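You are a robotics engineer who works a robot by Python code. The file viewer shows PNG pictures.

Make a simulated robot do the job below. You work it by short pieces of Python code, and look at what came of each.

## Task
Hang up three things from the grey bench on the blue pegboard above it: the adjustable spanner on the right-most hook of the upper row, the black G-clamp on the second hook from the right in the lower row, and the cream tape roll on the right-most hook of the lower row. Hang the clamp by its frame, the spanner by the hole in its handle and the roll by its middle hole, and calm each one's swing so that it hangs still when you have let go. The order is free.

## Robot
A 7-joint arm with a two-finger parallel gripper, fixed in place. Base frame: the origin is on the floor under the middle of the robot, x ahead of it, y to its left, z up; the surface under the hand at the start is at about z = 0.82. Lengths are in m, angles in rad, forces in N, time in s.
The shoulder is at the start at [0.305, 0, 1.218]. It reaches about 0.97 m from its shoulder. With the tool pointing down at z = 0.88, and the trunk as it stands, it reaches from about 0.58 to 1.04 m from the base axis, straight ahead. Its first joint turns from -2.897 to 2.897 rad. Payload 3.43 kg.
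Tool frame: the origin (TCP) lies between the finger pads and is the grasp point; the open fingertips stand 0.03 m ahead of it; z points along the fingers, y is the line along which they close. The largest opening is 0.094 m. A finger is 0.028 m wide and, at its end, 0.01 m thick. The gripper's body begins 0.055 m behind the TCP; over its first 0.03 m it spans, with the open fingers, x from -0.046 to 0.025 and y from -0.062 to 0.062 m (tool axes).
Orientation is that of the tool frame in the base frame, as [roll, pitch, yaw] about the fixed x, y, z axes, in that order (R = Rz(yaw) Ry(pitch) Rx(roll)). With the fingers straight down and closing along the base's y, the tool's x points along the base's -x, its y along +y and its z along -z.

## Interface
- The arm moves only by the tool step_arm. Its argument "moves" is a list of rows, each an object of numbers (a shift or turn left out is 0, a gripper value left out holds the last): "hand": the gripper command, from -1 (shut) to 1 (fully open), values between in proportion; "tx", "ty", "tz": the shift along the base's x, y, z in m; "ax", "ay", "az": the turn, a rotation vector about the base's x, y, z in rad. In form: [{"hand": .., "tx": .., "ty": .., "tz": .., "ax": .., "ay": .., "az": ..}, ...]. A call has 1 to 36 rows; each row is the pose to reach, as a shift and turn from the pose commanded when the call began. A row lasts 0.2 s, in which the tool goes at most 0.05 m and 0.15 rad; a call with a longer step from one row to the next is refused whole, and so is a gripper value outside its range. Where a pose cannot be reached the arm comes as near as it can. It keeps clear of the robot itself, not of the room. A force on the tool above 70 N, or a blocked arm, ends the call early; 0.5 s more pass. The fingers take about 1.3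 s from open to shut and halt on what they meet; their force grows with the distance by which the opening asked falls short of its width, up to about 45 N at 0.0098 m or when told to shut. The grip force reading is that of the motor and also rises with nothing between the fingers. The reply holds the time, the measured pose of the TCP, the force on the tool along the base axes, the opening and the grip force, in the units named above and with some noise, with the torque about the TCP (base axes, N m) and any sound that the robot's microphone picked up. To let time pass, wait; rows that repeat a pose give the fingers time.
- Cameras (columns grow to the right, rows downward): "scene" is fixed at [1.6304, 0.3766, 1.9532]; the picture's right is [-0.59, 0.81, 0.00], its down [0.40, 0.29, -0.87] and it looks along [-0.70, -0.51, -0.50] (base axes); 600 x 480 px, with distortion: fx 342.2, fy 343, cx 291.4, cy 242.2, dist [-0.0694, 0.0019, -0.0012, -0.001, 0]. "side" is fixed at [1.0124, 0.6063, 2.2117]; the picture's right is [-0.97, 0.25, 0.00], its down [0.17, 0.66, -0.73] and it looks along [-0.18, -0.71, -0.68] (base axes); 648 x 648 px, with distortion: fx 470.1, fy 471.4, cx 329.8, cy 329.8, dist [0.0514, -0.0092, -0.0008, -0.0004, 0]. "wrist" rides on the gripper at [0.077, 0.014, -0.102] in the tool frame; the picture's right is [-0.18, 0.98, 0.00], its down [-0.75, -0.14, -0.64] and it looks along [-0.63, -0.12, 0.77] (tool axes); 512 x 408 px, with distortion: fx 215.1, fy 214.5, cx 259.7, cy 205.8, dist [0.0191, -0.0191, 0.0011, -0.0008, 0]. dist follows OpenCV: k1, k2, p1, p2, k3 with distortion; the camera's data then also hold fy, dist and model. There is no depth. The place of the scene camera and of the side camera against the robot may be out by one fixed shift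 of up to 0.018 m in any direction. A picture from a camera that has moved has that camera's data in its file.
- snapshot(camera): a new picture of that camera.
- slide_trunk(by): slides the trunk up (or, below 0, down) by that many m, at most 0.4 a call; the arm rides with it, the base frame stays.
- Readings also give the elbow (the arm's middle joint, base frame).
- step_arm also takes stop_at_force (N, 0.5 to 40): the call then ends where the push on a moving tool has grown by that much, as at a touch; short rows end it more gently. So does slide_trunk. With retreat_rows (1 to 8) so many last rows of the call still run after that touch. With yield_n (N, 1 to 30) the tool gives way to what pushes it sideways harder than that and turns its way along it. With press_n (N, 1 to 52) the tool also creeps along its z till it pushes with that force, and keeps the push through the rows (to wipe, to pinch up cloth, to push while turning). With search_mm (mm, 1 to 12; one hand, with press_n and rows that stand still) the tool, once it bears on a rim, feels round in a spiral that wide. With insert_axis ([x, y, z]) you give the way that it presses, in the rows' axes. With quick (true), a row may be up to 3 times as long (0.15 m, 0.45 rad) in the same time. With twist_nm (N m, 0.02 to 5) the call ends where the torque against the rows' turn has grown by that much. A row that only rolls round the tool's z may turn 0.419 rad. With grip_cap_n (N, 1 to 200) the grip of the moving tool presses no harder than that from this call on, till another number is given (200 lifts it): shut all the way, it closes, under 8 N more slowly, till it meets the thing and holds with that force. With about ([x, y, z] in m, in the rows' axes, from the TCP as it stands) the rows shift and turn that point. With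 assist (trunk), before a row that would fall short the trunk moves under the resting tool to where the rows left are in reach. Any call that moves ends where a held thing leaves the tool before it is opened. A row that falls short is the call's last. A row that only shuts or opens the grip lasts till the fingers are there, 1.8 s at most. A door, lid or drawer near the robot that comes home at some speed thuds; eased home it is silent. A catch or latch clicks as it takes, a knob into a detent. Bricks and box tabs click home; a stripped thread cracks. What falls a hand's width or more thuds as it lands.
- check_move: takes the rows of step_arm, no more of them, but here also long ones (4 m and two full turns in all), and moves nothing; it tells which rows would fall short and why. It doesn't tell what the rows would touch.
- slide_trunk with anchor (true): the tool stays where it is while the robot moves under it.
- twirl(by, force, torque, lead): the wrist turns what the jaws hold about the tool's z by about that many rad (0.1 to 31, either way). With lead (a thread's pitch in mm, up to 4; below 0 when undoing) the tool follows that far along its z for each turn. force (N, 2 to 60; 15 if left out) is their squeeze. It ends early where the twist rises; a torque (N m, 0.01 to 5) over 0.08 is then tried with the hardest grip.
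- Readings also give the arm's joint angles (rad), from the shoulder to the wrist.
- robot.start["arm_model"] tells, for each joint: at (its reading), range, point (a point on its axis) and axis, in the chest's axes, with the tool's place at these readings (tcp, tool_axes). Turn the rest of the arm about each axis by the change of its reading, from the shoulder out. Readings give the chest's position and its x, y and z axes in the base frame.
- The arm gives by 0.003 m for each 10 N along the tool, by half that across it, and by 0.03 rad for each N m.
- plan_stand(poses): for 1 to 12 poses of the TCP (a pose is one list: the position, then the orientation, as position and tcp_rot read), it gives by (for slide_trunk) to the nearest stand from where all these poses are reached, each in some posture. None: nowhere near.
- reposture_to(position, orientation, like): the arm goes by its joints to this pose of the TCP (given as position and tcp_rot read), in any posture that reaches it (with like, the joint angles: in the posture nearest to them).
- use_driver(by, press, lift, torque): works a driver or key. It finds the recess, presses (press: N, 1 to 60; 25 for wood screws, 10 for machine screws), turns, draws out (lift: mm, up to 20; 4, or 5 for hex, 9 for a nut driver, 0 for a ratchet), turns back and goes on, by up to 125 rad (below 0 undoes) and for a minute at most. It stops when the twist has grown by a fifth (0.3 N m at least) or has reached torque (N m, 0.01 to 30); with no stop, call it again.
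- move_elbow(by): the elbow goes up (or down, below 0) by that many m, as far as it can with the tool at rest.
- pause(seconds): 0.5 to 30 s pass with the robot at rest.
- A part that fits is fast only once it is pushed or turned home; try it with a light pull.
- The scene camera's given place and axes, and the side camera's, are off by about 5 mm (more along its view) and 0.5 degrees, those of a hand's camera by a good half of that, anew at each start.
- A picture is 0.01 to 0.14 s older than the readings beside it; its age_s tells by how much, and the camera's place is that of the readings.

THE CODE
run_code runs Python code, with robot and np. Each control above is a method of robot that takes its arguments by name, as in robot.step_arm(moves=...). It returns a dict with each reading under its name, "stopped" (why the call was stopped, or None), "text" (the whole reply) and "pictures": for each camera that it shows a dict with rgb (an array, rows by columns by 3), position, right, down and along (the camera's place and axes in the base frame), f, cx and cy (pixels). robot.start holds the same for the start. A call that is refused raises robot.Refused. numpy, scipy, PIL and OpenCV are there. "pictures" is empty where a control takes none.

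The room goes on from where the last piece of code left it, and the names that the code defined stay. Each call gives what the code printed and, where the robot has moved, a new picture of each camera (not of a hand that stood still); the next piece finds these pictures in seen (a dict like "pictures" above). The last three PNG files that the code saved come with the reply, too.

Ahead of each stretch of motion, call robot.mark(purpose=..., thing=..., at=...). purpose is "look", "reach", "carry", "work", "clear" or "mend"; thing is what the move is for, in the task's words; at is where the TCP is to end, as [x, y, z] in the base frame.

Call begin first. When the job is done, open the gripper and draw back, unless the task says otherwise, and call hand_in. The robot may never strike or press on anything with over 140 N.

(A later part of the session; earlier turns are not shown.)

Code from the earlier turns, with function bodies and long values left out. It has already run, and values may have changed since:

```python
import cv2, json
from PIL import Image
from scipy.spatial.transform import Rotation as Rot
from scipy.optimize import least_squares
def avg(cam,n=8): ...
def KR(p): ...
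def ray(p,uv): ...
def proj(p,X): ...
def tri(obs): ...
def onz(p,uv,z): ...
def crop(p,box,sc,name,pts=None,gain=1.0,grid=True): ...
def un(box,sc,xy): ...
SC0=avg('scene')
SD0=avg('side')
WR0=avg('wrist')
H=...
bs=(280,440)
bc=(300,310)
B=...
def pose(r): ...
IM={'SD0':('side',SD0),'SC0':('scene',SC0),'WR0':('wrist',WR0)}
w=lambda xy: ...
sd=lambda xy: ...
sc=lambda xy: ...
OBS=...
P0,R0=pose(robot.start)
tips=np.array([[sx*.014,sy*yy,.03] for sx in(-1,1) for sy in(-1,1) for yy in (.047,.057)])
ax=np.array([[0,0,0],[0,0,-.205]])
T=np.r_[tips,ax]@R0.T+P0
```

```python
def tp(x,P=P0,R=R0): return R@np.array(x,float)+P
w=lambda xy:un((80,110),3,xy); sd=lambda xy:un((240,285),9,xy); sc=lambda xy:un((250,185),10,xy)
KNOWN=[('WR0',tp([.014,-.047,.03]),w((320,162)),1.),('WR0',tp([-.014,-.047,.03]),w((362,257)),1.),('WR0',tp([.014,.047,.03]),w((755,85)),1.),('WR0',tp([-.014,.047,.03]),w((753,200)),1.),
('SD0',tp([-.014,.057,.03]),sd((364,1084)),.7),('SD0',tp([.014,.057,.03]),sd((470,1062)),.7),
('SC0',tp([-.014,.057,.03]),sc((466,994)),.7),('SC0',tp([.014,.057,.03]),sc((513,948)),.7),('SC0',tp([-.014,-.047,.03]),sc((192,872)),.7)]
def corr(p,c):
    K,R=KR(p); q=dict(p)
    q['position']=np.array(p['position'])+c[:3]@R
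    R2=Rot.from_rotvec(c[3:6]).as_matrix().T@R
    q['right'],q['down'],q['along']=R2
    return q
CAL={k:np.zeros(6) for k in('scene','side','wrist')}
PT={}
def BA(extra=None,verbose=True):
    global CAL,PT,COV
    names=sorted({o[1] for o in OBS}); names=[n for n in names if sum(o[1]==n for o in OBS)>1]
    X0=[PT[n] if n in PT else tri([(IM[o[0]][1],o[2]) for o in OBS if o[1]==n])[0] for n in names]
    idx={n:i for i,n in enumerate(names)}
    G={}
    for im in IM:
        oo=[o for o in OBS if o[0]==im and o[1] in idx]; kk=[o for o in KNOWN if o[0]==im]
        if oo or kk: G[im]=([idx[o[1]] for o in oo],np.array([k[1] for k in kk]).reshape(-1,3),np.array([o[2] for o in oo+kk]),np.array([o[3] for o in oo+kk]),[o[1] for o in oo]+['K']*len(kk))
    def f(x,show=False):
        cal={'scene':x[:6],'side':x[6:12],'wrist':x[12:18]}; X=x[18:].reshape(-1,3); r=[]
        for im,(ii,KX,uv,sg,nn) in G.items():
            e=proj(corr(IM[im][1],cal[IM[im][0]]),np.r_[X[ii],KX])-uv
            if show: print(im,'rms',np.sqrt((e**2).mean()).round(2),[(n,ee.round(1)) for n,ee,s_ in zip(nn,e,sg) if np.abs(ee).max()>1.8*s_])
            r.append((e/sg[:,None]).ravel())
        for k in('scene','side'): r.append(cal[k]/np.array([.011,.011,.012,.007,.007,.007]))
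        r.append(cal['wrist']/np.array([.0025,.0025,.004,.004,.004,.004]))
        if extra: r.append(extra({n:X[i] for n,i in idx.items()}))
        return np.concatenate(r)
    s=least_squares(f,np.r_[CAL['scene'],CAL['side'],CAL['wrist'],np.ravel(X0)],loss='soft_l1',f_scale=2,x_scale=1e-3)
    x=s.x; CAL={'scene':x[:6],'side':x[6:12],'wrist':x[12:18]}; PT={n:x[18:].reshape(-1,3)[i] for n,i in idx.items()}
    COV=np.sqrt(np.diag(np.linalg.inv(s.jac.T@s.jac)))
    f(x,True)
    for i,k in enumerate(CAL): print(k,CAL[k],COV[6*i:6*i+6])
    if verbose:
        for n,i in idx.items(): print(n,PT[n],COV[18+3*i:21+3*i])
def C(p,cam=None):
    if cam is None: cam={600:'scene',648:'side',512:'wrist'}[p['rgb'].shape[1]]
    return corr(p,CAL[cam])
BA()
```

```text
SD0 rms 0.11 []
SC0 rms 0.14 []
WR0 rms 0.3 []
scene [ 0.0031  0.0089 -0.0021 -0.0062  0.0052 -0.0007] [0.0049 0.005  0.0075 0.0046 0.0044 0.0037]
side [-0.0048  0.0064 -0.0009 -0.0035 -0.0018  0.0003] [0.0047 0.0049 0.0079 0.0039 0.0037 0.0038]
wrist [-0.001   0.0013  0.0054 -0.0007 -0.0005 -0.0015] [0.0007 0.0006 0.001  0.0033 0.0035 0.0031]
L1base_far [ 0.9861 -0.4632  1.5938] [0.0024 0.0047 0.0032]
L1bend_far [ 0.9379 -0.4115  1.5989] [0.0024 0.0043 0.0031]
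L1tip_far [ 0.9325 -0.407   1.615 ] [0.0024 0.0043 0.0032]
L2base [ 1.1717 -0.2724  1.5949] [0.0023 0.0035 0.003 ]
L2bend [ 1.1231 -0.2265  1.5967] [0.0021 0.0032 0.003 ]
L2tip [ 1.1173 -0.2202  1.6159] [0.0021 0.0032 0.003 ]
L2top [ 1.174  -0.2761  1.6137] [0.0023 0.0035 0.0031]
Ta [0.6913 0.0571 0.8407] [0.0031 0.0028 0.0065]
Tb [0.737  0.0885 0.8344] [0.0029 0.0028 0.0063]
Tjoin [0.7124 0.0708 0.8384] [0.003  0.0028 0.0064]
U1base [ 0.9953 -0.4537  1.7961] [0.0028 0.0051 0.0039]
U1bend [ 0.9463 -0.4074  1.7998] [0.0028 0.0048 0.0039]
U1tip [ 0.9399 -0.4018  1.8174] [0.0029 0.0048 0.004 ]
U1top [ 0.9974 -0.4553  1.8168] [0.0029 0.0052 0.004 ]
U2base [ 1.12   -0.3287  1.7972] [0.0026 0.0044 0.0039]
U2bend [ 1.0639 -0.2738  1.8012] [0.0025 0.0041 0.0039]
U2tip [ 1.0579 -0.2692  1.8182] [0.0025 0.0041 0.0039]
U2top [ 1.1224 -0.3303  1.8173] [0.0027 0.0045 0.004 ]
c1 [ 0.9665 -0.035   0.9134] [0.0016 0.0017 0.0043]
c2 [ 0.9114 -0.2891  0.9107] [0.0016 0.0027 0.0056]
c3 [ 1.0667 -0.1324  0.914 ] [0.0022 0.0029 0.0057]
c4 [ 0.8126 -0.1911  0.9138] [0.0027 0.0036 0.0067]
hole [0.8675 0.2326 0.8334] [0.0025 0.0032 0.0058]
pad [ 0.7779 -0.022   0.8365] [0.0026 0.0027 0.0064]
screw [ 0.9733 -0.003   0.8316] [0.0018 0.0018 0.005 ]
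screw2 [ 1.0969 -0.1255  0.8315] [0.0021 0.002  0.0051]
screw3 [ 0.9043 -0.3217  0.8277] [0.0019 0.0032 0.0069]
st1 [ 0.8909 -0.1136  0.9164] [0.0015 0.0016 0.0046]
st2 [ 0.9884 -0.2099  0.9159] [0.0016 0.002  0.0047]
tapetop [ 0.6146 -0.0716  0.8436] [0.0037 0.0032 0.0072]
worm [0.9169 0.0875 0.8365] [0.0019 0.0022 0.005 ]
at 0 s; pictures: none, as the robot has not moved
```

```python
def rect(p,O,U,V,w,h,res,name=None,gain=1.,pts=None,step=.02):
    # picture: right=U, up=V, centred on O
    nx,ny=int(w/res),int(h/res)
    a,b=np.meshgrid((np.arange(nx)-nx/2)*res,(ny/2-np.arange(ny))*res)
    X=np.array(O)+a.reshape(-1,1)*np.array(U)+b.reshape(-1,1)*np.array(V)
    K,R=KR(p); Xc=(X-p['position'])@R.T; x=Xc[:,0]/Xc[:,2];y=Xc[:,1]/Xc[:,2];r2=x*x+y*y;k1,k2,p1,p2,k3=p['dist']
    g=1+k1*r2+k2*r2*r2; u=(x*g+2*p1*x*y+p2*(r2+2*x*x))*K[0,0]+K[0,2]; v=(y*g+p1*(r2+2*y*y)+2*p2*x*y)*K[1,1]+K[1,2]
    u[(r2>4)|(Xc[:,2]<0)]=-10
    im=cv2.remap(p['rgb'].astype(np.float32),u.reshape(ny,nx).astype(np.float32),v.reshape(ny,nx).astype(np.float32),cv2.INTER_CUBIC)
    raw=im
    if name:
        im=np.ascontiguousarray(np.clip(im*gain,0,255).astype(np.uint8))
        for i in range(-int(w/2/step),int(w/2/step)+1):
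            X_=int(nx/2+i*step/res); cv2.line(im,(X_,0),(X_,8),(255,255,0),1); cv2.putText(im,'%d'%round(i*step*1000),(X_-10,22),0,.4,(255,255,0),1)
            for j in range(-int(h/2/step),int(h/2/step)+1):
                cv2.circle(im,(X_,int(ny/2-j*step/res)),1,(0,255,0),-1)
        for j in range(-int(h/2/step),int(h/2/step)+1):
            Y_=int(ny/2-j*step/res); cv2.line(im,(0,Y_),(8,Y_),(255,255,0),1); cv2.putText(im,'%d'%round(j*step*1000),(10,Y_+4),0,.4,(255,255,0),1)
        if pts is not None:
            for q in np.atleast_2d(pts): cv2.circle(im,(int(round(nx/2+q[0]/res)),int(round(ny/2-q[1]/res))),2,(255,0,0),-1)
        Image.fromarray(im).save(name)
    return raw
EX,EY,EZ=np.eye(3)
rect(C(SD0),[.61,-.07,.845],EX,EY,.16,.16,.00025,'a.png')
rect(C(SD0),[.77,0.0,.835],EX,EY,.24,.24,.00025,'b.png',gain=1.5)
rect(C(SD0),[.89,0.15,.833],EX,EY,.16,.24,.00025,'c.png')
AM=robot.start['arm_model']
AQ=np.array(AM['at']);AP=np.array(AM['point']);AA=np.array(AM['axis']);AA/=np.linalg.norm(AA,axis=1)[:,None];RNG=np.array(AM['range'])
CH0=np.array(robot.start['chest position']);CR=np.array(robot.start['chest axes']).T
def fk(q,dz=0,full=False):
    R=np.eye(3);t=np.zeros(3);J=[];A=[]
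    for i in range(7):
        J.append(R@AP[i]+t);A.append(R@AA[i])
        Ri=Rot.from_rotvec(AA[i]*(q[i]-AQ[i])).as_matrix()
        t=t+R@(AP[i]-Ri@AP[i]);R=R@Ri
    o=CH0+[0,0,dz]
    P=CR@(R@np.array(AM['tcp'])+t)+o;Rt=CR@R@np.array(AM['tool_axes']).T
    if full: return P,Rt,np.array(J)@CR.T+o,np.array(A)@CR.T
    return P,Rt
print(fk(AQ,full=True))
print(fk(np.zeros(7),full=True))
```

```text
(array([ 0.9457, -0.1433,  1.3563]), array([[-1.    ,  0.0002,  0.0006],
       [ 0.0002,  1.    ,  0.0001],
       [-0.0006,  0.0001, -1.    ]]), array([[ 0.3052, -0.0014,  1.3173],
       [ 0.3052, -0.0014,  1.2173],
       [ 0.3952, -0.0614,  1.271 ],
       [ 0.6245, -0.1679,  1.4018],
       [ 0.73  , -0.186 ,  1.4577],
       [ 0.9456, -0.1434,  1.5613],
       [ 0.9457, -0.1434,  1.4913]]), array([[ 0.    , -0.    , -1.    ],
       [-0.5549, -0.8319,  0.0001],
       [ 0.745 , -0.4968,  0.4452],
       [-0.4489,  0.1205,  0.8854],
       [ 0.8875,  0.1757,  0.426 ],
       [ 0.1942, -0.981 ,  0.0001],
       [ 0.0006,  0.0001, -1.    ]]))
(array([ 0.3052, -0.0014,  0.2523]), array([[-1.    ,  0.0001,  0.    ],
       [ 0.0001,  1.    ,  0.    ],
       [-0.    ,  0.    , -1.    ]]), array([[ 0.3052, -0.0014,  1.3173],
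       [ 0.3052, -0.0014,  1.2173],
       [ 0.3051, -0.0014,  1.0965],
       [ 0.3442, -0.0014,  0.8145],
       [ 0.3051, -0.0014,  0.7003],
       [ 0.3052, -0.0014,  0.4573],
       [ 0.3052, -0.0014,  0.3873]]), array([[ 0.    , -0.    , -1.    ],
       [-0.0001, -1.    ,  0.0001],
       [-0.    , -0.    , -1.    ],
       [-0.0001, -1.    ,  0.0001],
       [ 0.    , -0.0001, -1.    ],
       [-0.0001, -1.    ,  0.    ],
       [ 0.    ,  0.    , -1.    ]]))
at 0 s; pictures: a.png, b.png, c.png
```

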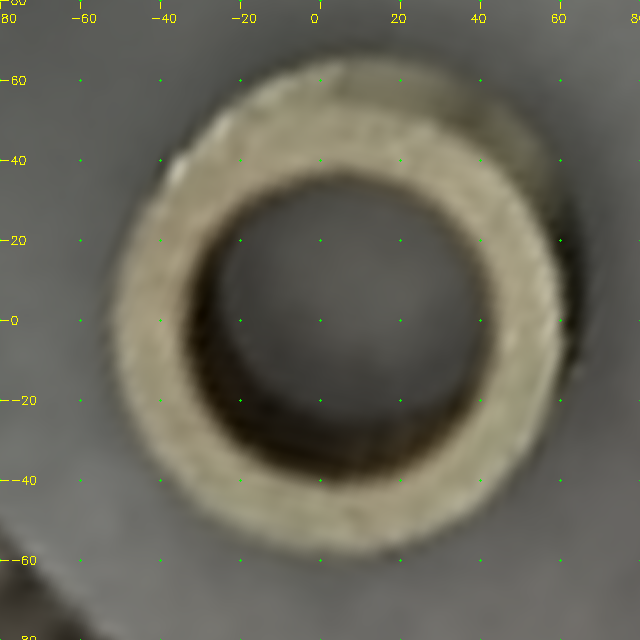

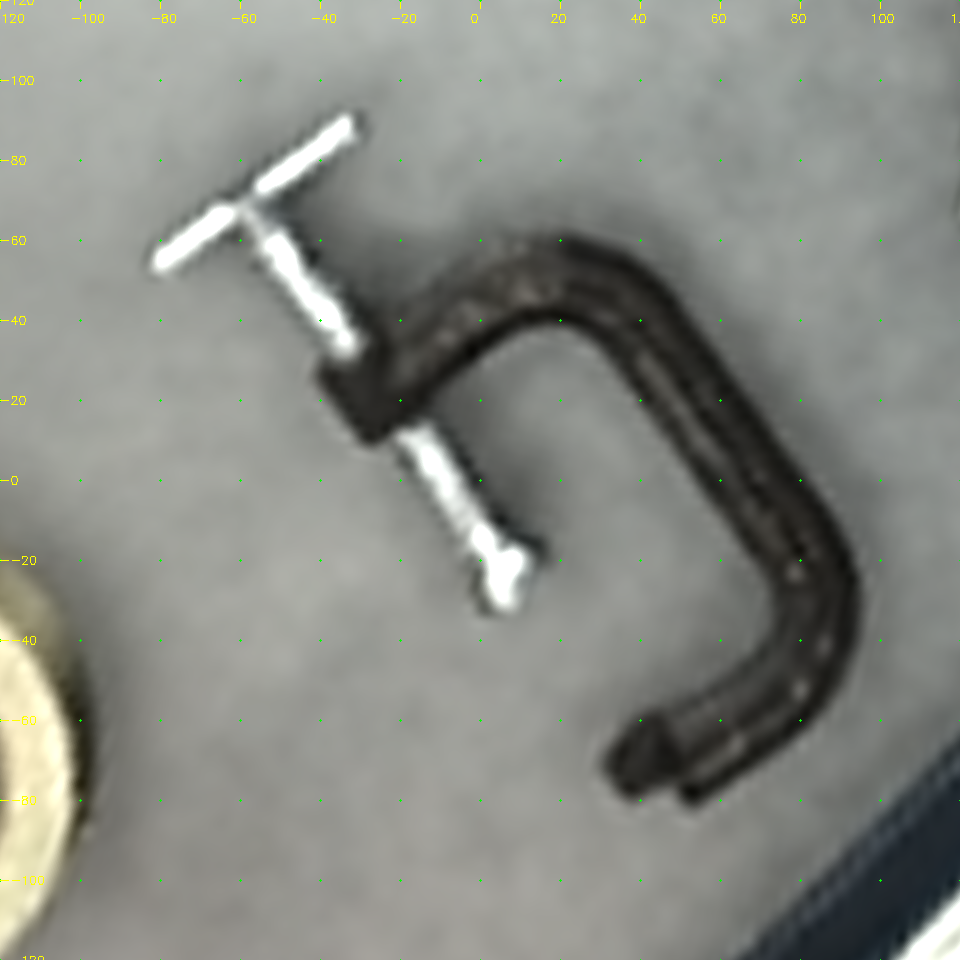

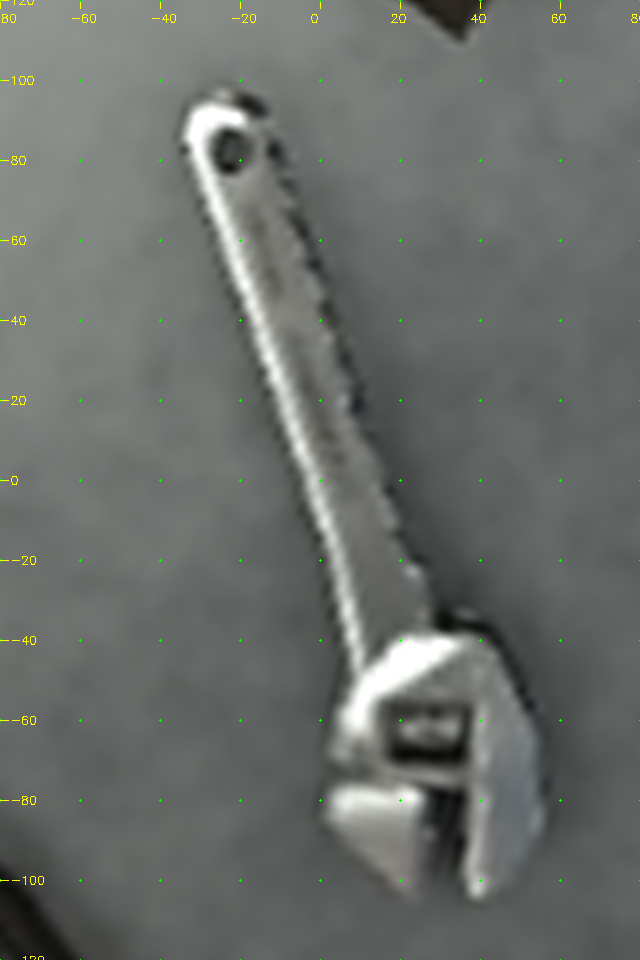

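```python
from scipy.spatial.transform import Slerp
from scipy.ndimage import gaussian_filter1d
a_=np.radians(45.3); Lb=np.array([np.cos(a_),np.sin(a_),0]); Fb=np.array([np.sin(a_),-np.cos(a_),0])
def rv(v): return Rot.from_rotvec(np.array(v,float)).as_matrix()
def eul(R): return Rot.from_matrix(R).as_euler('xyz')
def unit(v): v=np.array(v,float); return v/np.linalg.norm(v)
def down(xdir):
    x=unit([xdir[0],xdir[1],0]); z=-EZ; return np.c_[x,np.cross(z,x),z]
def hv(w): return float(np.clip(2*w/.094-1,-1,1))
CMD=[P0.copy(),R0.copy()]
def path(wps,v=.04,w=.12,blend=.25,acc=3,start=None,n=None):
    # wps: list of (P,R); rounded corners, soft start and end
    W=[tuple(start or CMD)]+list(wps)
    d=[max(np.linalg.norm(b[0]-a[0])/v,Rot.from_matrix(b[1]@a[1].T).magnitude()/w,1e-6) for a,b in zip(W,W[1:])]
    t=np.r_[0,np.cumsum(d)]; N=600; tt=np.linspace(0,t[-1],N)
    P=np.array([np.interp(tt,t,[x[0][i] for x in W]) for i in range(3)]).T
    Q=Slerp(t,Rot.from_matrix([x[1] for x in W]))(tt).as_quat()
    for i in range(1,N):
        if Q[i]@Q[i-1]<0: Q[i]*=-1
    if len(W)>2 and blend>0:
        sg=min(blend*min(d)/t[-1]*N,N/5); Z=np.c_[P,Q]
        Z=np.r_[2*Z[0]-Z[:0:-1],Z,2*Z[-1]-Z[-2::-1]]; Z=gaussian_filter1d(Z,max(sg,.1),axis=0)[N-1:2*N-1]; P,Q=Z[:,:3],Z[:,3:]
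    n=n or int(np.ceil(t[-1]+acc)); 
    u=np.linspace(0,n,n*20+1); vel=np.clip(np.minimum(u,n-u)/min(acc,n/2),0,1); vel=.5-.5*np.cos(np.pi*vel); s=np.cumsum(vel); s=(s/s[-1])[20::20]*(N-1)
    return [(np.array([np.interp(k,np.arange(N),P[:,i]) for i in range(3)]),Rot.from_quat([np.interp(k,np.arange(N),Q[:,i]) for i in range(4)]).as_matrix()) for k in s]
def rows(ps,hand=None):
    out=[]
    for i,(P,R) in enumerate(ps):
        d=P-CMD[0]; a=Rot.from_matrix(R@CMD[1].T).as_rotvec()
        r=dict(zip(('tx','ty','tz','ax','ay','az'),map(float,np.r_[d,a])))
        h=hand[i] if isinstance(hand,(list,np.ndarray)) else hand
        if h is not None: r['hand']=float(h)
        out.append(r)
    return out
LOG=[]
def go(ps,hand=None,**kw):
    global LAST
    r=robot.step_arm(moves=rows(ps,hand),**kw); LAST=r; LOG.append(r)
    P,R=pose(r)
    if r['stopped']: CMD[0],CMD[1]=P,R
    else: CMD[0],CMD[1]=ps[-1][0].copy(),ps[-1][1].copy()
    print(r['text']); print('stopped',r['stopped'],'err',P-ps[-1][0],Rot.from_matrix(R@ps[-1][1].T).as_rotvec())
    return r
UP=rv(-Lb*np.pi/2)   # pitches a down-pointing tool to face the board
print(UP@-EZ,UP@Fb)
# roll
TC=np.array([.6146,-.0722,.844])
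def roll_poses(phi):
    g=-Fb*np.cos(phi)+Lb*np.sin(phi); Rg=down(np.cross(EZ,g)); Pg=TC+g*.046; Pg[2]=.855
    ch=np.array([.975,-.433,1.565]); return (Pg,Rg),(ch+UP@(Pg-(TC-[0,0,.012])),UP@Rg)
rg,rh=roll_poses(np.radians(25))
cg=(np.array([.822,.012,.853]),down([-.575,.818]))
Rh=UP@down(-Fb)
chh=(np.array([1.13,-.235,1.54]),rv(Fb*.3)@Rh)
sg=(np.array([.899,.135,.852]),down([-.305,.952]))
Rs=UP@down(Fb)
def sp(hole,pitch,R=Rs,d=.1):
    R=rv(Lb*pitch)@R; upv=rv(Lb*pitch)@EZ
    return (hole-upv*d-R[:,2]*.025,R)
s1=sp(PT['U1tip']+[0,0,.015],np.radians(45)); s2=sp(PT['U1bend']+Fb*.03,0)
L=lambda p:[float(x) for x in np.r_[p[0],eul(p[1])]]
for nm,pp in dict(roll=[rg,rh],clamp=[cg,chh],span=[sg,s1,s2],all=[rg,rh,cg,chh,sg,s1,s2]).items():
    print(nm,robot.plan_stand(poses=[L(p) for p in pp])['text'])
print(rg,rh)
ps=path([(rg[0]+[0,0,.09],rg[1])]);print(len(ps),robot.check_move(moves=rows(ps))['text'])
print(robot.check_move(moves=rows([(rg[0]+[0,0,.09],rg[1]),rg,(rg[0]+[0,0,.09],rg[1]),(rh[0]-Fb*.1,rh[1]),rh]))['text'])
```

```text
[ 0.7108 -0.7034 -0.    ] [ 0. -0.  1.]
roll by: 0.1
clamp by: 0.1
code7:64: UserWarning: Gimbal lock detected. Setting third angle to zero since it is not possible to uniquely determine all angles.
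  print(nm,robot.plan_stand(poses=[L(p) for p in pp])['text'])
span by: None
all by: None
(array([ 0.5986, -0.0291,  0.855 ]), array([[-0.9379, -0.3469, -0.    ],
       [-0.3469,  0.9379, -0.    ],
       [ 0.    ,  0.    , -1.    ]])) (array([ 0.9723, -0.403 ,  1.5233]), array([[-0.6375,  0.2973,  0.7108],
       [-0.6442,  0.3004, -0.7034],
       [-0.4226, -0.9063, -0.    ]]))
17 every row is in reach
every row is in reach
at 0 s; pictures: scene, wrist, side
```

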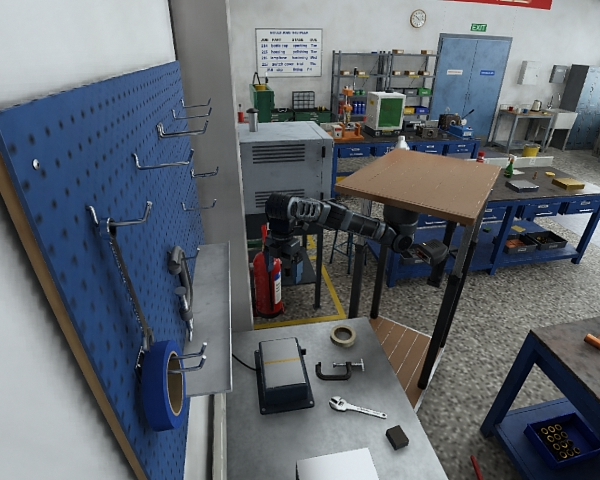

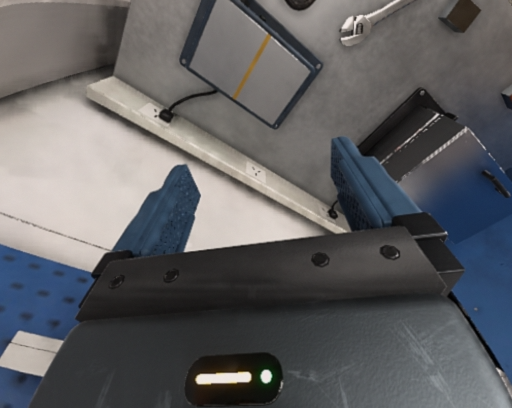

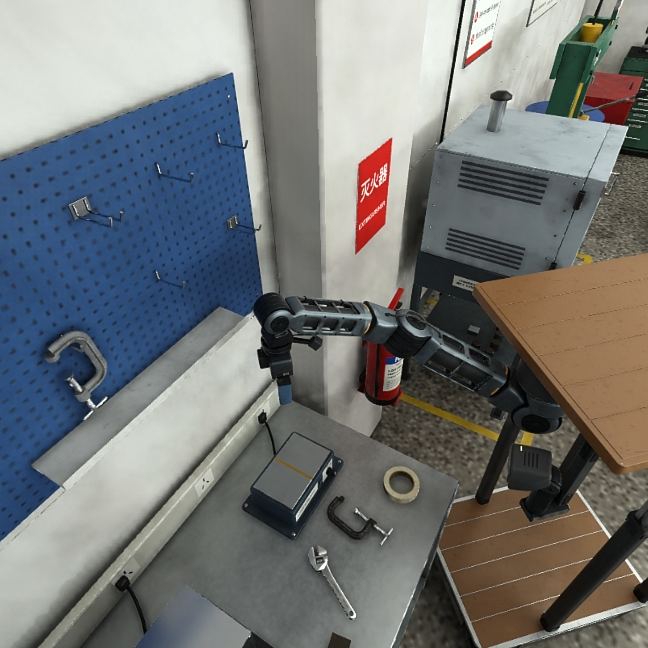

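```python
import warnings; warnings.filterwarnings('ignore')
print('grasp',robot.plan_stand(poses=[L(sg)])['text'])
for pit in (0,15,25,30,35,40,45):
    print(pit,[robot.plan_stand(poses=[L(sp(PT['U1tip']+[0,0,.012],np.radians(pit),R,d))])['text'] for R in(Rs,Rh) for d in (.08,.11)])
def ik(P,R,q0,dz=0,wq=1e-3,m=0.):
    def f(q):
        p,r=fk(q,dz); return np.r_[p-P,.3*Rot.from_matrix(r@R.T).as_rotvec(),wq*(q-q0)]
    s=least_squares(f,np.clip(q0,RNG[:,0]+m+1e-4,RNG[:,1]-m-1e-4),bounds=(RNG[:,0]+m,RNG[:,1]-m)); return s.x,np.linalg.norm(s.fun[:6])
for pit in (0,25,35,45):
    for R in (Rs,Rh):
        print(pit,*ik(*sp(PT['U1tip']+[0,0,.012],np.radians(pit),R,.1),AQ,.15))
print('clamp',ik(*chh,AQ,0),ik(*cg,AQ,0.15))
print('roll',ik(*rh,AQ,0),ik(*rg,AQ,0),ik(*rg,AQ,0.15))
print('span',ik(*sg,AQ,0.15),ik(sg[0],down([.305,-.952]),AQ,0.15))
```

```text
grasp by: -0.1
0 ['by: 0.1', 'by: 0.1', 'by: 0.1', 'by: 0.1']
15 ['by: 0.1', 'by: 0.1', 'by: 0.1', 'by: 0.1']
25 ['by: None', 'by: 0.1', 'by: None', 'by: 0.1']
30 ['by: None', 'by: None', 'by: None', 'by: None']
35 ['by: None', 'by: None', 'by: None', 'by: None']
40 ['by: None', 'by: None', 'by: None', 'by: None']
45 ['by: None', 'by: None', 'by: None', 'by: None']
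0 [ 1.2443  2.1642 -1.3338  1.3616  0.7309 -1.0875 -1.9241] 9.78787465396213e-06
0 [ 1.1608  1.9685 -1.0886  1.3615  0.5484 -1.2274  1.0128] 1.0984287423082078e-05
25 [ 1.0813  2.1642 -1.0827  1.0856  1.0478 -1.4823 -2.3618] 1.2732242364906547e-05
25 [ 1.0804  2.1629 -1.0804  1.0854  1.0454 -1.4838  0.7787] 7.654490891008098e-06
35 [ 0.9165  2.1642 -0.9354  0.8491  0.9603 -1.6852 -2.5451] 2.552562429676989e-05
35 [ 0.9157  2.1635 -0.9335  0.8488  0.9581 -1.6861  0.5957] 4.3872816148968104e-06
45 [ 0.4813  2.1642 -0.0461  0.4649 -0.1716 -1.855  -2.9691] 0.004665286549938764
45 [ 0.4786  2.1642 -0.0374  0.4647 -0.1824 -1.8545  0.1698] 0.004669981590652482
clamp (array([ 0.3703,  2.0779, -1.8186,  0.4741,  0.7128, -0.9438,  1.4454]), np.float64(1.1693484676950751e-05)) (array([ 0.8279,  0.967 , -1.7279,  1.533 ,  0.9656, -1.4201,  1.7594]), np.float64(1.3559139829026028e-05))
roll (array([ 1.1458,  2.1195, -1.4986,  1.2783,  0.6519, -1.0033,  0.1856]), np.float64(9.385469043997589e-06)) (array([ 1.2576,  1.3151, -1.9963,  2.4492,  1.0819, -1.5105,  0.908 ]), np.float64(1.2181866849980652e-05)) (array([ 1.2502,  1.1517, -2.2818,  2.17  ,  0.7999, -1.305 ,  0.8316]), np.float64(1.3540104190633666e-05))
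span (array([ 0.3774,  1.0405, -1.611 ,  1.1323,  1.0958, -1.3221,  2.0871]), np.float64(1.4725319212966392e-05)) (array([ 0.3447,  1.2055, -1.8843,  1.1323,  1.3481, -1.1457, -0.9865]), np.float64(6.298643150955327e-06))
at 0 s; pictures: scene, wrist, side
```

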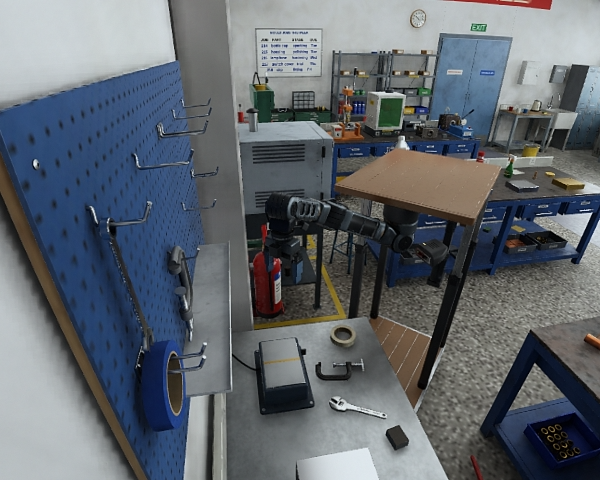

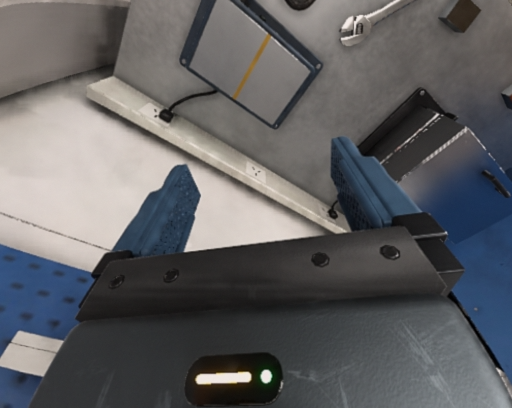

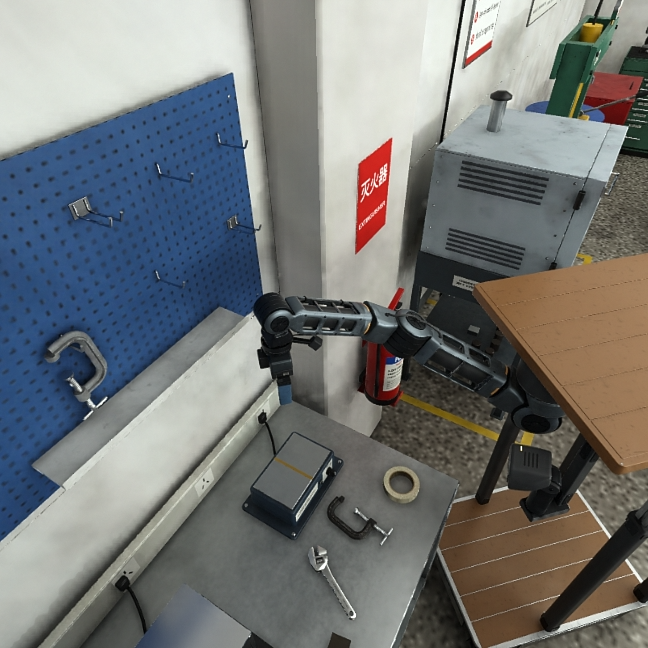

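```python
O_=PT['U1base'].copy()
def bd(X): X=np.array(X); return np.stack([(X-O_)@Lb,(X-O_)@Fb,X[...,2]],-1)
print('pillar foot',bd(onz(C(SD0),[(292,400),(327,415)],.82)),bd(onz(C(SD0),[(370,437)],0)))
print('pillar corner dirs',bd(onz(C(SD0),[(322,300),(320,200)],1.3)), bd(onz(C(SC0),[(252,329),(246,330)],.82)))
print('shelf',[bd(tri([(C(SD0),a),(C(SC0),b)])[0]) for a,b in [((220,306),(198,245)),((63,485),(232,387)),((31,465),(186,396))]])
print('roll',bd(TC))
rg,rh=roll_poses(np.radians(25))
pre=(rg[0]+[0,0,.07],rg[1])
ps=path([(rg[0]+[.03,-.008,.17],rg[1]),pre])
print(len(ps),robot.check_move(moves=rows(ps))['text'])
robot.mark(purpose='reach',thing='cream tape roll',at=[float(x) for x in rg[0]])
r=go(ps,hand=hv(.042))
```

```text
pillar foot [[-0.1081 -0.0509  0.82  ]
 [-0.115  -0.1983  0.82  ]] [[-0.6314 -0.1635  0.    ]]
pillar corner dirs [[-0.1678 -0.1526  1.3   ]
 [-0.6983  0.1758  1.3   ]] [[-0.113  -0.1467  0.82  ]
 [-0.1109 -0.1193  0.82  ]]
shelf [array([0.0955, 0.0024, 1.4022]), array([ 0.6362, -0.0939,  1.4137]), array([ 0.6405, -0.0111,  1.4137])]
roll [ 0.0033 -0.539   0.844 ]
18 every row is in reach
time_s: 4.5
position: [0.5972, -0.0286, 0.9282]
tcp_rot: [-3.139, 0.004, -2.792]
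wrist_force: [0.6, 0.6, 0.5]
ft_torque: [-0.04, 0.0, 0.02]
gripper_width: 0.0419
gripper_force: 0.1
joint angles: [1.239, 1.45, -1.826, 2.539, 1.29, -1.527, 0.972]
elbow: [0.4714, -0.3651, 1.1628]
joints allow a turn about the tool's z of: [2.094, -4.014]
trunk travel left (down, up): [-0.333, 0.157]
chest position: [0.3068, -0.0019, 1.2159]
chest axes: [[1.0, 0.0, -0.0014], [0.0, 1.0, 0.0004], [0.0014, -0.0004, 1.0]]
stopped None err [-0.0014  0.0005  0.0032] [-0.0011 -0.0046 -0.0047]
at 4 s; pictures: scene, wrist, side
```

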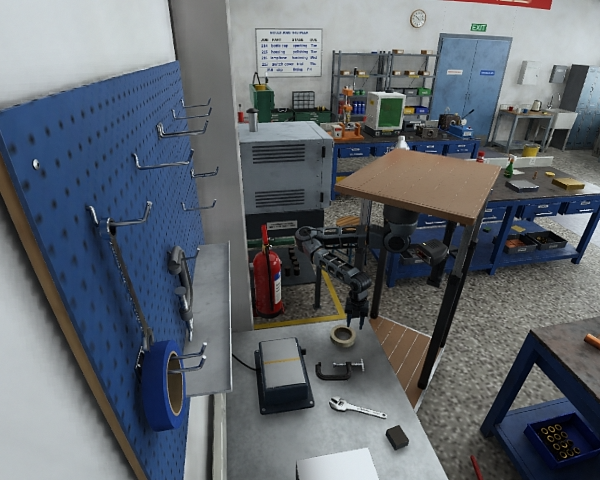

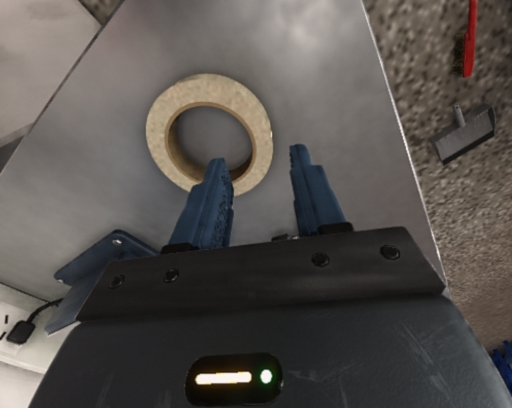

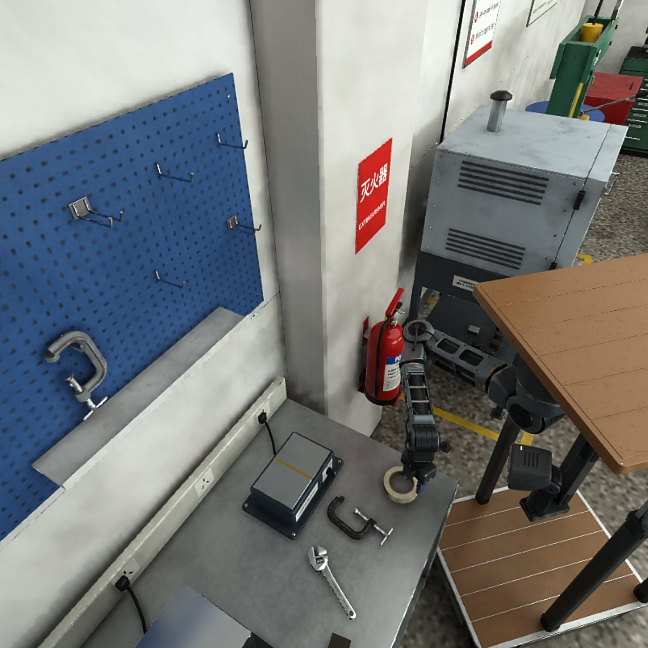

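```python
WR1=avg('wrist',5);SD1=avg('side',5);SC1=avg('scene',5);P1,R1=pose(LAST)
IM.update(WR1=('wrist',WR1),SD1=('side',SD1),SC1=('scene',SC1))
th=np.linspace(0,2*np.pi,40,endpoint=False)
circ=lambda c,r,U=EX,V=EY:np.array(c)+r*(np.outer(np.cos(th),U)+np.outer(np.sin(th),V))
crop(WR1,(90,50,370,260),4,'a.png',pts=proj(C(WR1),np.r_[circ(TC,.056),circ(TC,.0385),circ(TC-[0,0,.024],.0385)]))
crop(SC1,(325,280,385,355),12,'b.png',gain=1.6,pts=proj(C(SC1),[tp([sx*.014,sy,.03],P1,R1) for sx in(-1,1) for sy in(-.021,.031)]))
print(LAST.keys()); print(WR1['position'],P1+R1@[.077,.014,-.102])
print(tri([(C(WR1),(118,241.5)),(C(SD0),un((230,280),5,(548,908)))]))
```

```text
dict_keys(['stopped', 'text', 'time_s', 'position', 'tcp_rot', 'wrist_force', 'ft_torque', 'gripper_width', 'gripper_force', 'joint angles', 'elbow', "joints allow a turn about the tool's z of", 'trunk travel left (down, up)', 'chest position', 'chest axes', 'pictures'])
[ 0.5174 -0.0402  1.0288] [ 0.5196 -0.0417  1.0299]
(array([ 0.7819, -0.1965,  0.8302]), [array([-1.28,  0.25]), array([0.05, 0.47])])
at 4 s; pictures: a.png, b.png
```

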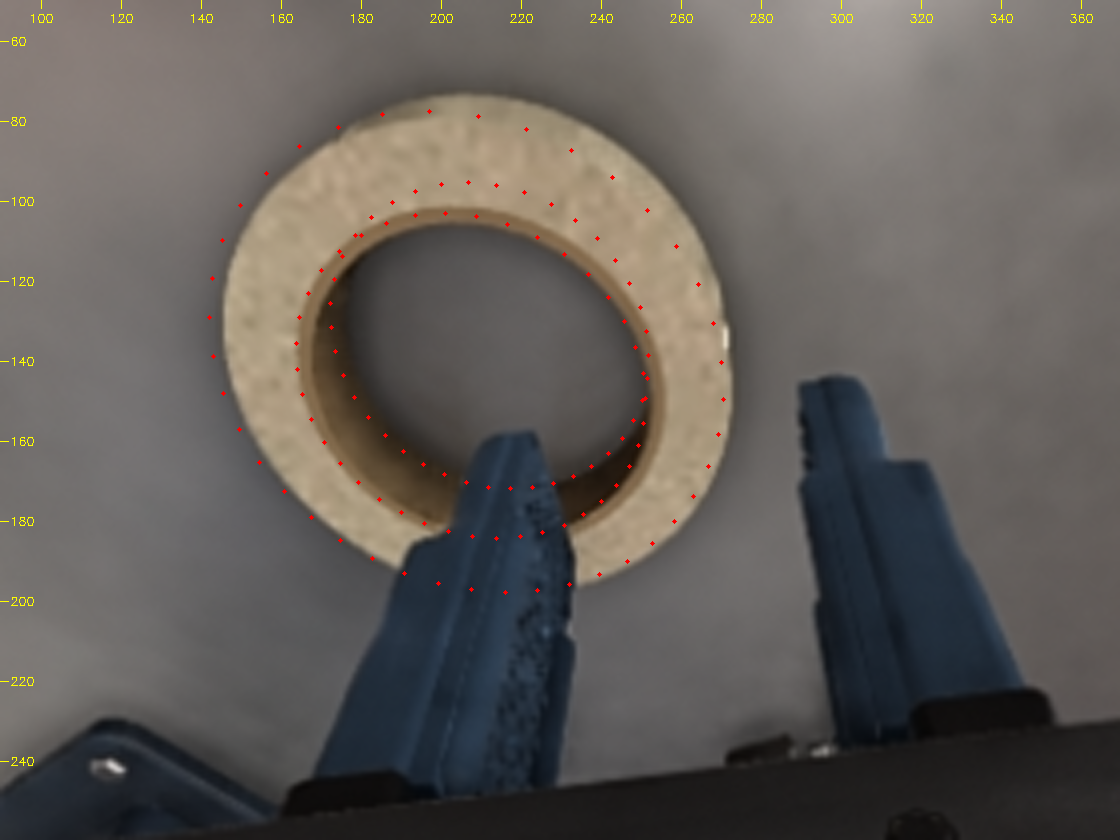

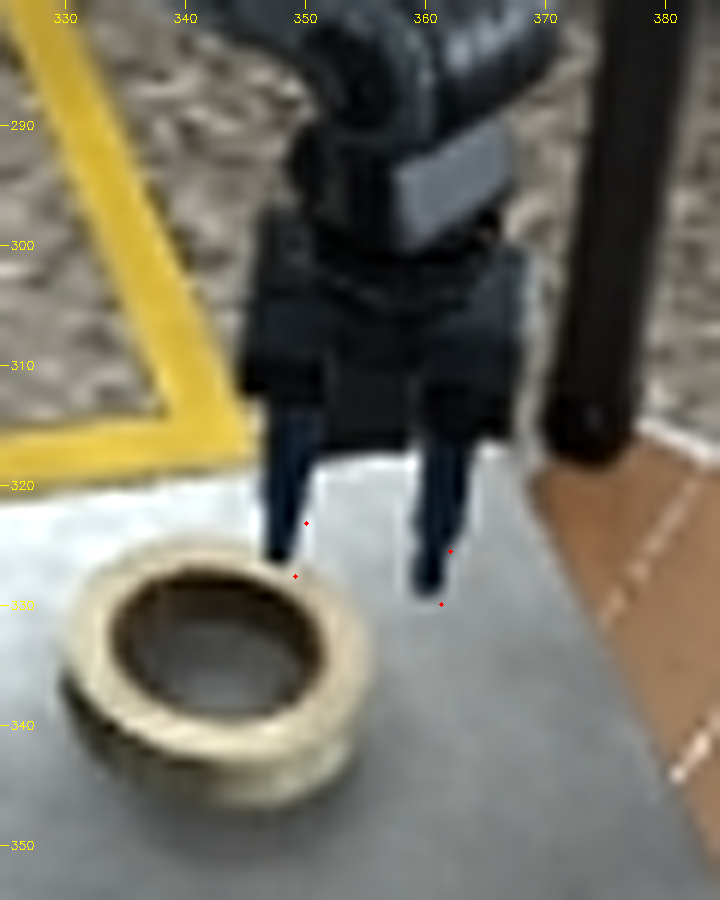

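```python
w=lambda xy:un((90,50),4,xy)
def fitc(X):
    A=np.c_[2*X[:,:2],np.ones(len(X))]; s=np.linalg.lstsq(A,(X[:,:2]**2).sum(1),rcond=None)[0]; r=np.sqrt(s[2]+s[0]**2+s[1]**2)
    return s[:2],r,np.std(np.linalg.norm(X[:,:2]-s[:2],axis=1))
core=w([(456,207),(299,358),(666,400),(340,262),(570,240),(640,316),(630,497),(400,524),(326,455),(590,527)])
outer=w([(223,325),(733,390),(270,205),(255,455),(340,540),(660,548),(712,485)])
inner=w([(456,223),(313,360),(652,398),(565,254),(350,275)])
for e in(core,outer,inner): print(fitc(onz(C(WR1),e,.844)))
c=fitc(onz(C(WR1),core,.844))[0]
OBS+=[('WR1','tapetop',proj(C(WR1),np.r_[c,.844]),.7),('WR1','screw4',w((108,767)),.8),('SD0','screw4',un((230,280),5,(548,908)),.4)]
sc=lambda xy:un((325,280),12,xy)
KNOWN+=[('SC1',tp([-.014,-.026,.03],P1,R1),sc((276,565)),.6),('SC1',tp([-.014,.026,.03],P1,R1),sc((426,599)),.6)]
BA()
for e in(core,outer,inner): print(fitc(onz(C(WR1),e,PT['tapetop'][2])))
bot=w([(349,330),(362,385),(400,437),(450,470)])
for z in(.816,.82,.824,.828): print(z,np.linalg.norm(onz(C(WR1),bot,z)[:,:2]-PT['tapetop'][:2],axis=1))
```

```text
(array([ 0.6158, -0.0698]), np.float64(0.040843034383095146), np.float64(0.0007426684990750967))
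(array([ 0.617 , -0.0699]), np.float64(0.05599008914583655), np.float64(0.0005877137065180847))
(array([ 0.615 , -0.0692]), np.float64(0.037375094472521096), np.float64(0.0004596805175481703))
SD0 rms 0.11 []
SC0 rms 0.14 []
WR0 rms 0.3 []
WR1 rms 0.05 []
SC1 rms 0.25 []
scene [ 0.0018  0.0074 -0.0032 -0.0077  0.0066 -0.0001] [0.0039 0.0037 0.0052 0.0033 0.0033 0.0035]
side [-0.0045  0.0049 -0.002  -0.005  -0.0017  0.0018] [0.0045 0.0039 0.0054 0.0032 0.0034 0.0032]
wrist [-0.0011  0.0012  0.0054 -0.0014 -0.0002 -0.0004] [0.0006 0.0006 0.0009 0.0029 0.0032 0.0027]
L1base_far [ 0.9854 -0.4638  1.5937] [0.0023 0.0041 0.003 ]
L1bend_far [ 0.9372 -0.412   1.5988] [0.0022 0.0039 0.0029]
L1tip_far [ 0.9317 -0.4075  1.6149] [0.0022 0.0039 0.0029]
L2base [ 1.1714 -0.2732  1.5951] [0.002  0.0031 0.0026]
L2bend [ 1.1228 -0.2271  1.5969] [0.0019 0.003  0.0025]
L2tip [ 1.117  -0.2209  1.6162] [0.0019 0.003  0.0025]
L2top [ 1.1737 -0.2769  1.614 ] [0.0021 0.0032 0.0026]
Ta [0.6918 0.0582 0.8399] [0.0025 0.002  0.0046]
Tb [0.7376 0.0896 0.8336] [0.0024 0.0019 0.0045]
Tjoin [0.7129 0.0719 0.8376] [0.0025 0.002  0.0045]
U1base [ 0.9944 -0.4545  1.7962] [0.0026 0.0046 0.0032]
U1bend [ 0.9454 -0.4081  1.7999] [0.0026 0.0044 0.0032]
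U1tip [ 0.9389 -0.4026  1.8175] [0.0026 0.0044 0.0032]
U1top [ 0.9964 -0.4562  1.817 ] [0.0026 0.0047 0.0033]
U2base [ 1.1193 -0.3297  1.7976] [0.0023 0.0039 0.003 ]
U2bend [ 1.0632 -0.2746  1.8016] [0.0022 0.0038 0.0029]
U2tip [ 1.0572 -0.2701  1.8186] [0.0023 0.0038 0.0029]
U2top [ 1.1217 -0.3313  1.8177] [0.0024 0.004  0.003 ]
c1 [ 0.967  -0.0345  0.9127] [0.0014 0.0014 0.0029]
c2 [ 0.9117 -0.2889  0.9097] [0.0015 0.0022 0.0038]
c3 [ 1.0673 -0.1321  0.9135] [0.0019 0.0028 0.0045]
c4 [ 0.8129 -0.1904  0.9131] [0.0024 0.0033 0.0052]
hole [0.8683 0.2337 0.8328] [0.0022 0.0019 0.0046]
pad [ 0.7784 -0.0211  0.8357] [0.0022 0.0022 0.0045]
screw [ 0.9739 -0.0024  0.8308] [0.0015 0.0015 0.003 ]
screw2 [ 1.0976 -0.1252  0.8309] [0.0017 0.0018 0.0031]
screw3 [ 0.9046 -0.3215  0.8267] [0.0017 0.0025 0.0049]
screw4 [ 0.782  -0.1972  0.8294] [0.0017 0.0015 0.0019]
st1 [ 0.8913 -0.1131  0.9155] [0.0014 0.0014 0.003 ]
st2 [ 0.9888 -0.2097  0.9151] [0.0014 0.0017 0.0032]
tapetop [ 0.6157 -0.0697  0.8442] [0.0011 0.0008 0.0019]
worm [0.9176 0.0883 0.8357] [0.0016 0.0015 0.0033]
(array([ 0.6157, -0.0697]), np.float64(0.040805278401589616), np.float64(0.0007380067970487347))
(array([ 0.6169, -0.0699]), np.float64(0.055936057018587435), np.float64(0.0005782710196739695))
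(array([ 0.6149, -0.0691]), np.float64(0.037331488684859346), np.float64(0.0004574008511922652))
0.816 [0.0378 0.0386 0.0389 0.0388]
0.82 [0.0366 0.0367 0.0365 0.0362]
0.824 [0.0354 0.0349 0.0341 0.0336]
0.828 [0.0343 0.0331 0.0318 0.031 ]
at 4 s; pictures: none, as the robot has not moved
```

```python
TC=np.array([.6160,-.0697,.844])
rg,rh=roll_poses(np.radians(25)); rg[0][2]=.854
CMD[0]=CMD[0]+[-.001,.0003,.0028]; CMD[1]=rv([-.001,-.003,-.002])@CMD[1]
ps=path([rg],v=.025,acc=2); n=len(ps)
r=go(ps+[rg],hand=[hv(.042)]*n+[-1],grip_cap_n=32)
```

```text
time_s: 10.6
position: [0.6016, -0.0312, 0.8752]
tcp_rot: [-3.106, -0.001, -2.78]
wrist_force: [2.2, -13.2, 60.1]
ft_torque: [-1.0, -0.22, 0.11]
gripper_width: 0.0148
gripper_force: 25.6
joint angles: [1.216, 1.389, -1.974, 2.475, 1.121, -1.506, 0.956]
elbow: [0.4757, -0.3547, 1.13]
joints allow a turn about the tool's z of: [2.443, -4.363]
trunk travel left (down, up): [-0.333, 0.157]
chest position: [0.3055, -0.0008, 1.2174]
chest axes: [[1.0, 0.0, -0.0003], [0.0, 1.0, 0.0009], [0.0003, -0.0009, 1.0]]
stopped None err [ 0.0016 -0.0046  0.0212] [-0.0337 -0.0115  0.0073]
at 11 s; pictures: scene, wrist, side
```

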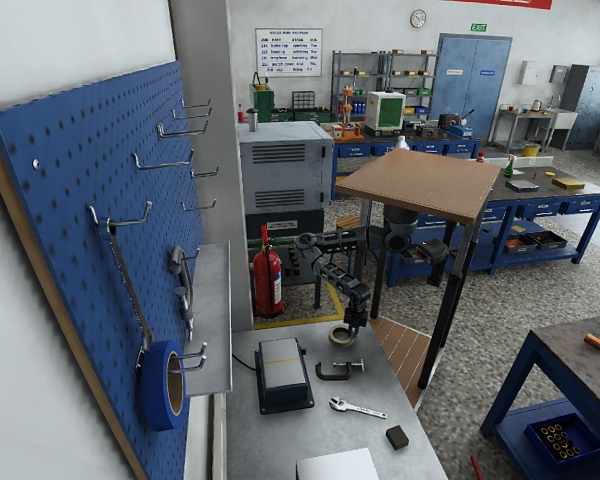

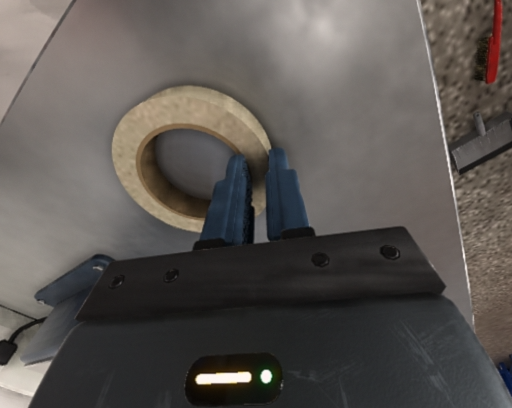

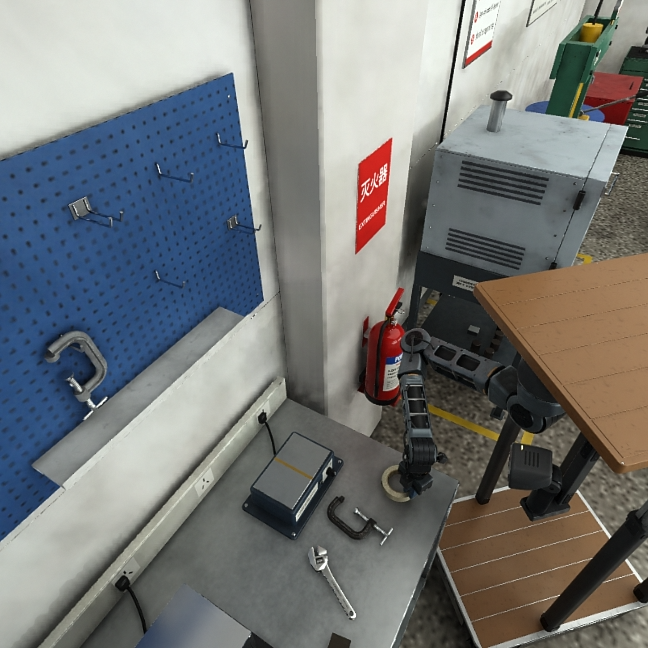

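```python
W=seen['wrist']
crop(W,(90,60,340,260),4,'a.png',pts=proj(C(W),np.r_[circ(TC,.056),circ(TC,.0408)]))
W2=LAST['pictures']['wrist']
crop(W2,(190,120,320,250),8,'b.png',gain=1.5)
crop(seen['scene'],(320,280,385,355),12,'c.png',gain=1.6)
```

```text
Traceback (most recent call last):
  File "code13", line 4, in <module>
    W2=LAST['pictures']['wrist']
       ~~~~~~~~~~~~~~~~^^^^^^^^^
KeyError: 'wrist'
at 11 s; pictures: a.png
```

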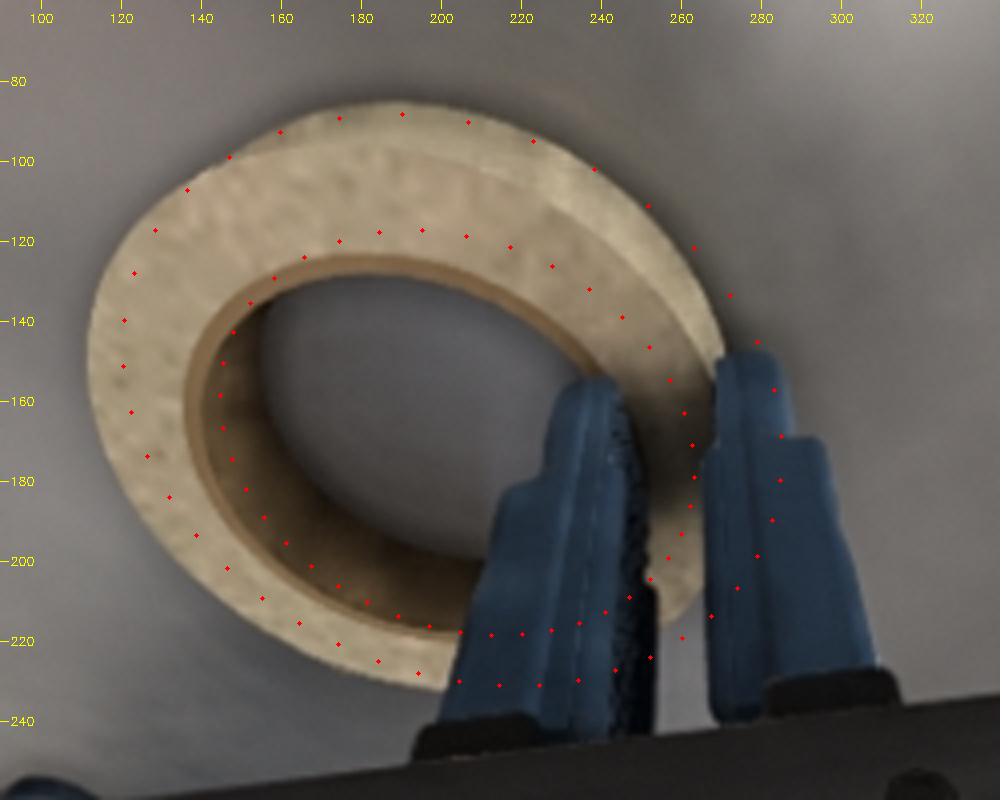

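```python
print(proj(C(W),PT['screw4']))
up=(rg[0]+[.002,-.006,.034],rg[1])
robot.mark(purpose='mend',thing='cream tape roll',at=[float(x) for x in up[0]])
mid=(rg[0]+[.0015,-.005,.021],rg[1])
ps=[(rg[0]+[.001,-.003,.013],rg[1]),mid,mid,up]
r=go(ps,hand=[None,hv(.05),hv(.05),hv(.05)],grip_cap_n=200)
W=avg('wrist',3)
crop(W,(70,60,340,290),4,'a.png',pts=proj(C(W),np.r_[circ(TC,.056),circ(TC,.0408),[PT['screw4']]]))
```

```text
[ 98.5994 267.3794]
time_s: 12.6
position: [0.5989, -0.0324, 0.8866]
tcp_rot: [3.142, -0.004, -2.788]
wrist_force: [-0.5, -0.4, -0.5]
ft_torque: [0.01, -0.03, 0.03]
gripper_width: 0.0496
gripper_force: 0.0
joint angles: [1.246, 1.403, -1.934, 2.489, 1.183, -1.492, 0.935]
elbow: [0.4674, -0.3632, 1.1391]
joints allow a turn about the tool's z of: [2.269, -4.189]
trunk travel left (down, up): [-0.333, 0.157]
chest position: [0.3071, -0.0002, 1.2167]
chest axes: [[1.0, 0.0, -0.0014], [0.0, 1.0, 0.0004], [0.0014, -0.0004, 1.0]]
stopped None err [-0.0031  0.0002 -0.0014] [-0.0018  0.0036 -0.0007]
at 13 s; pictures: scene, wrist, side, a.png
```

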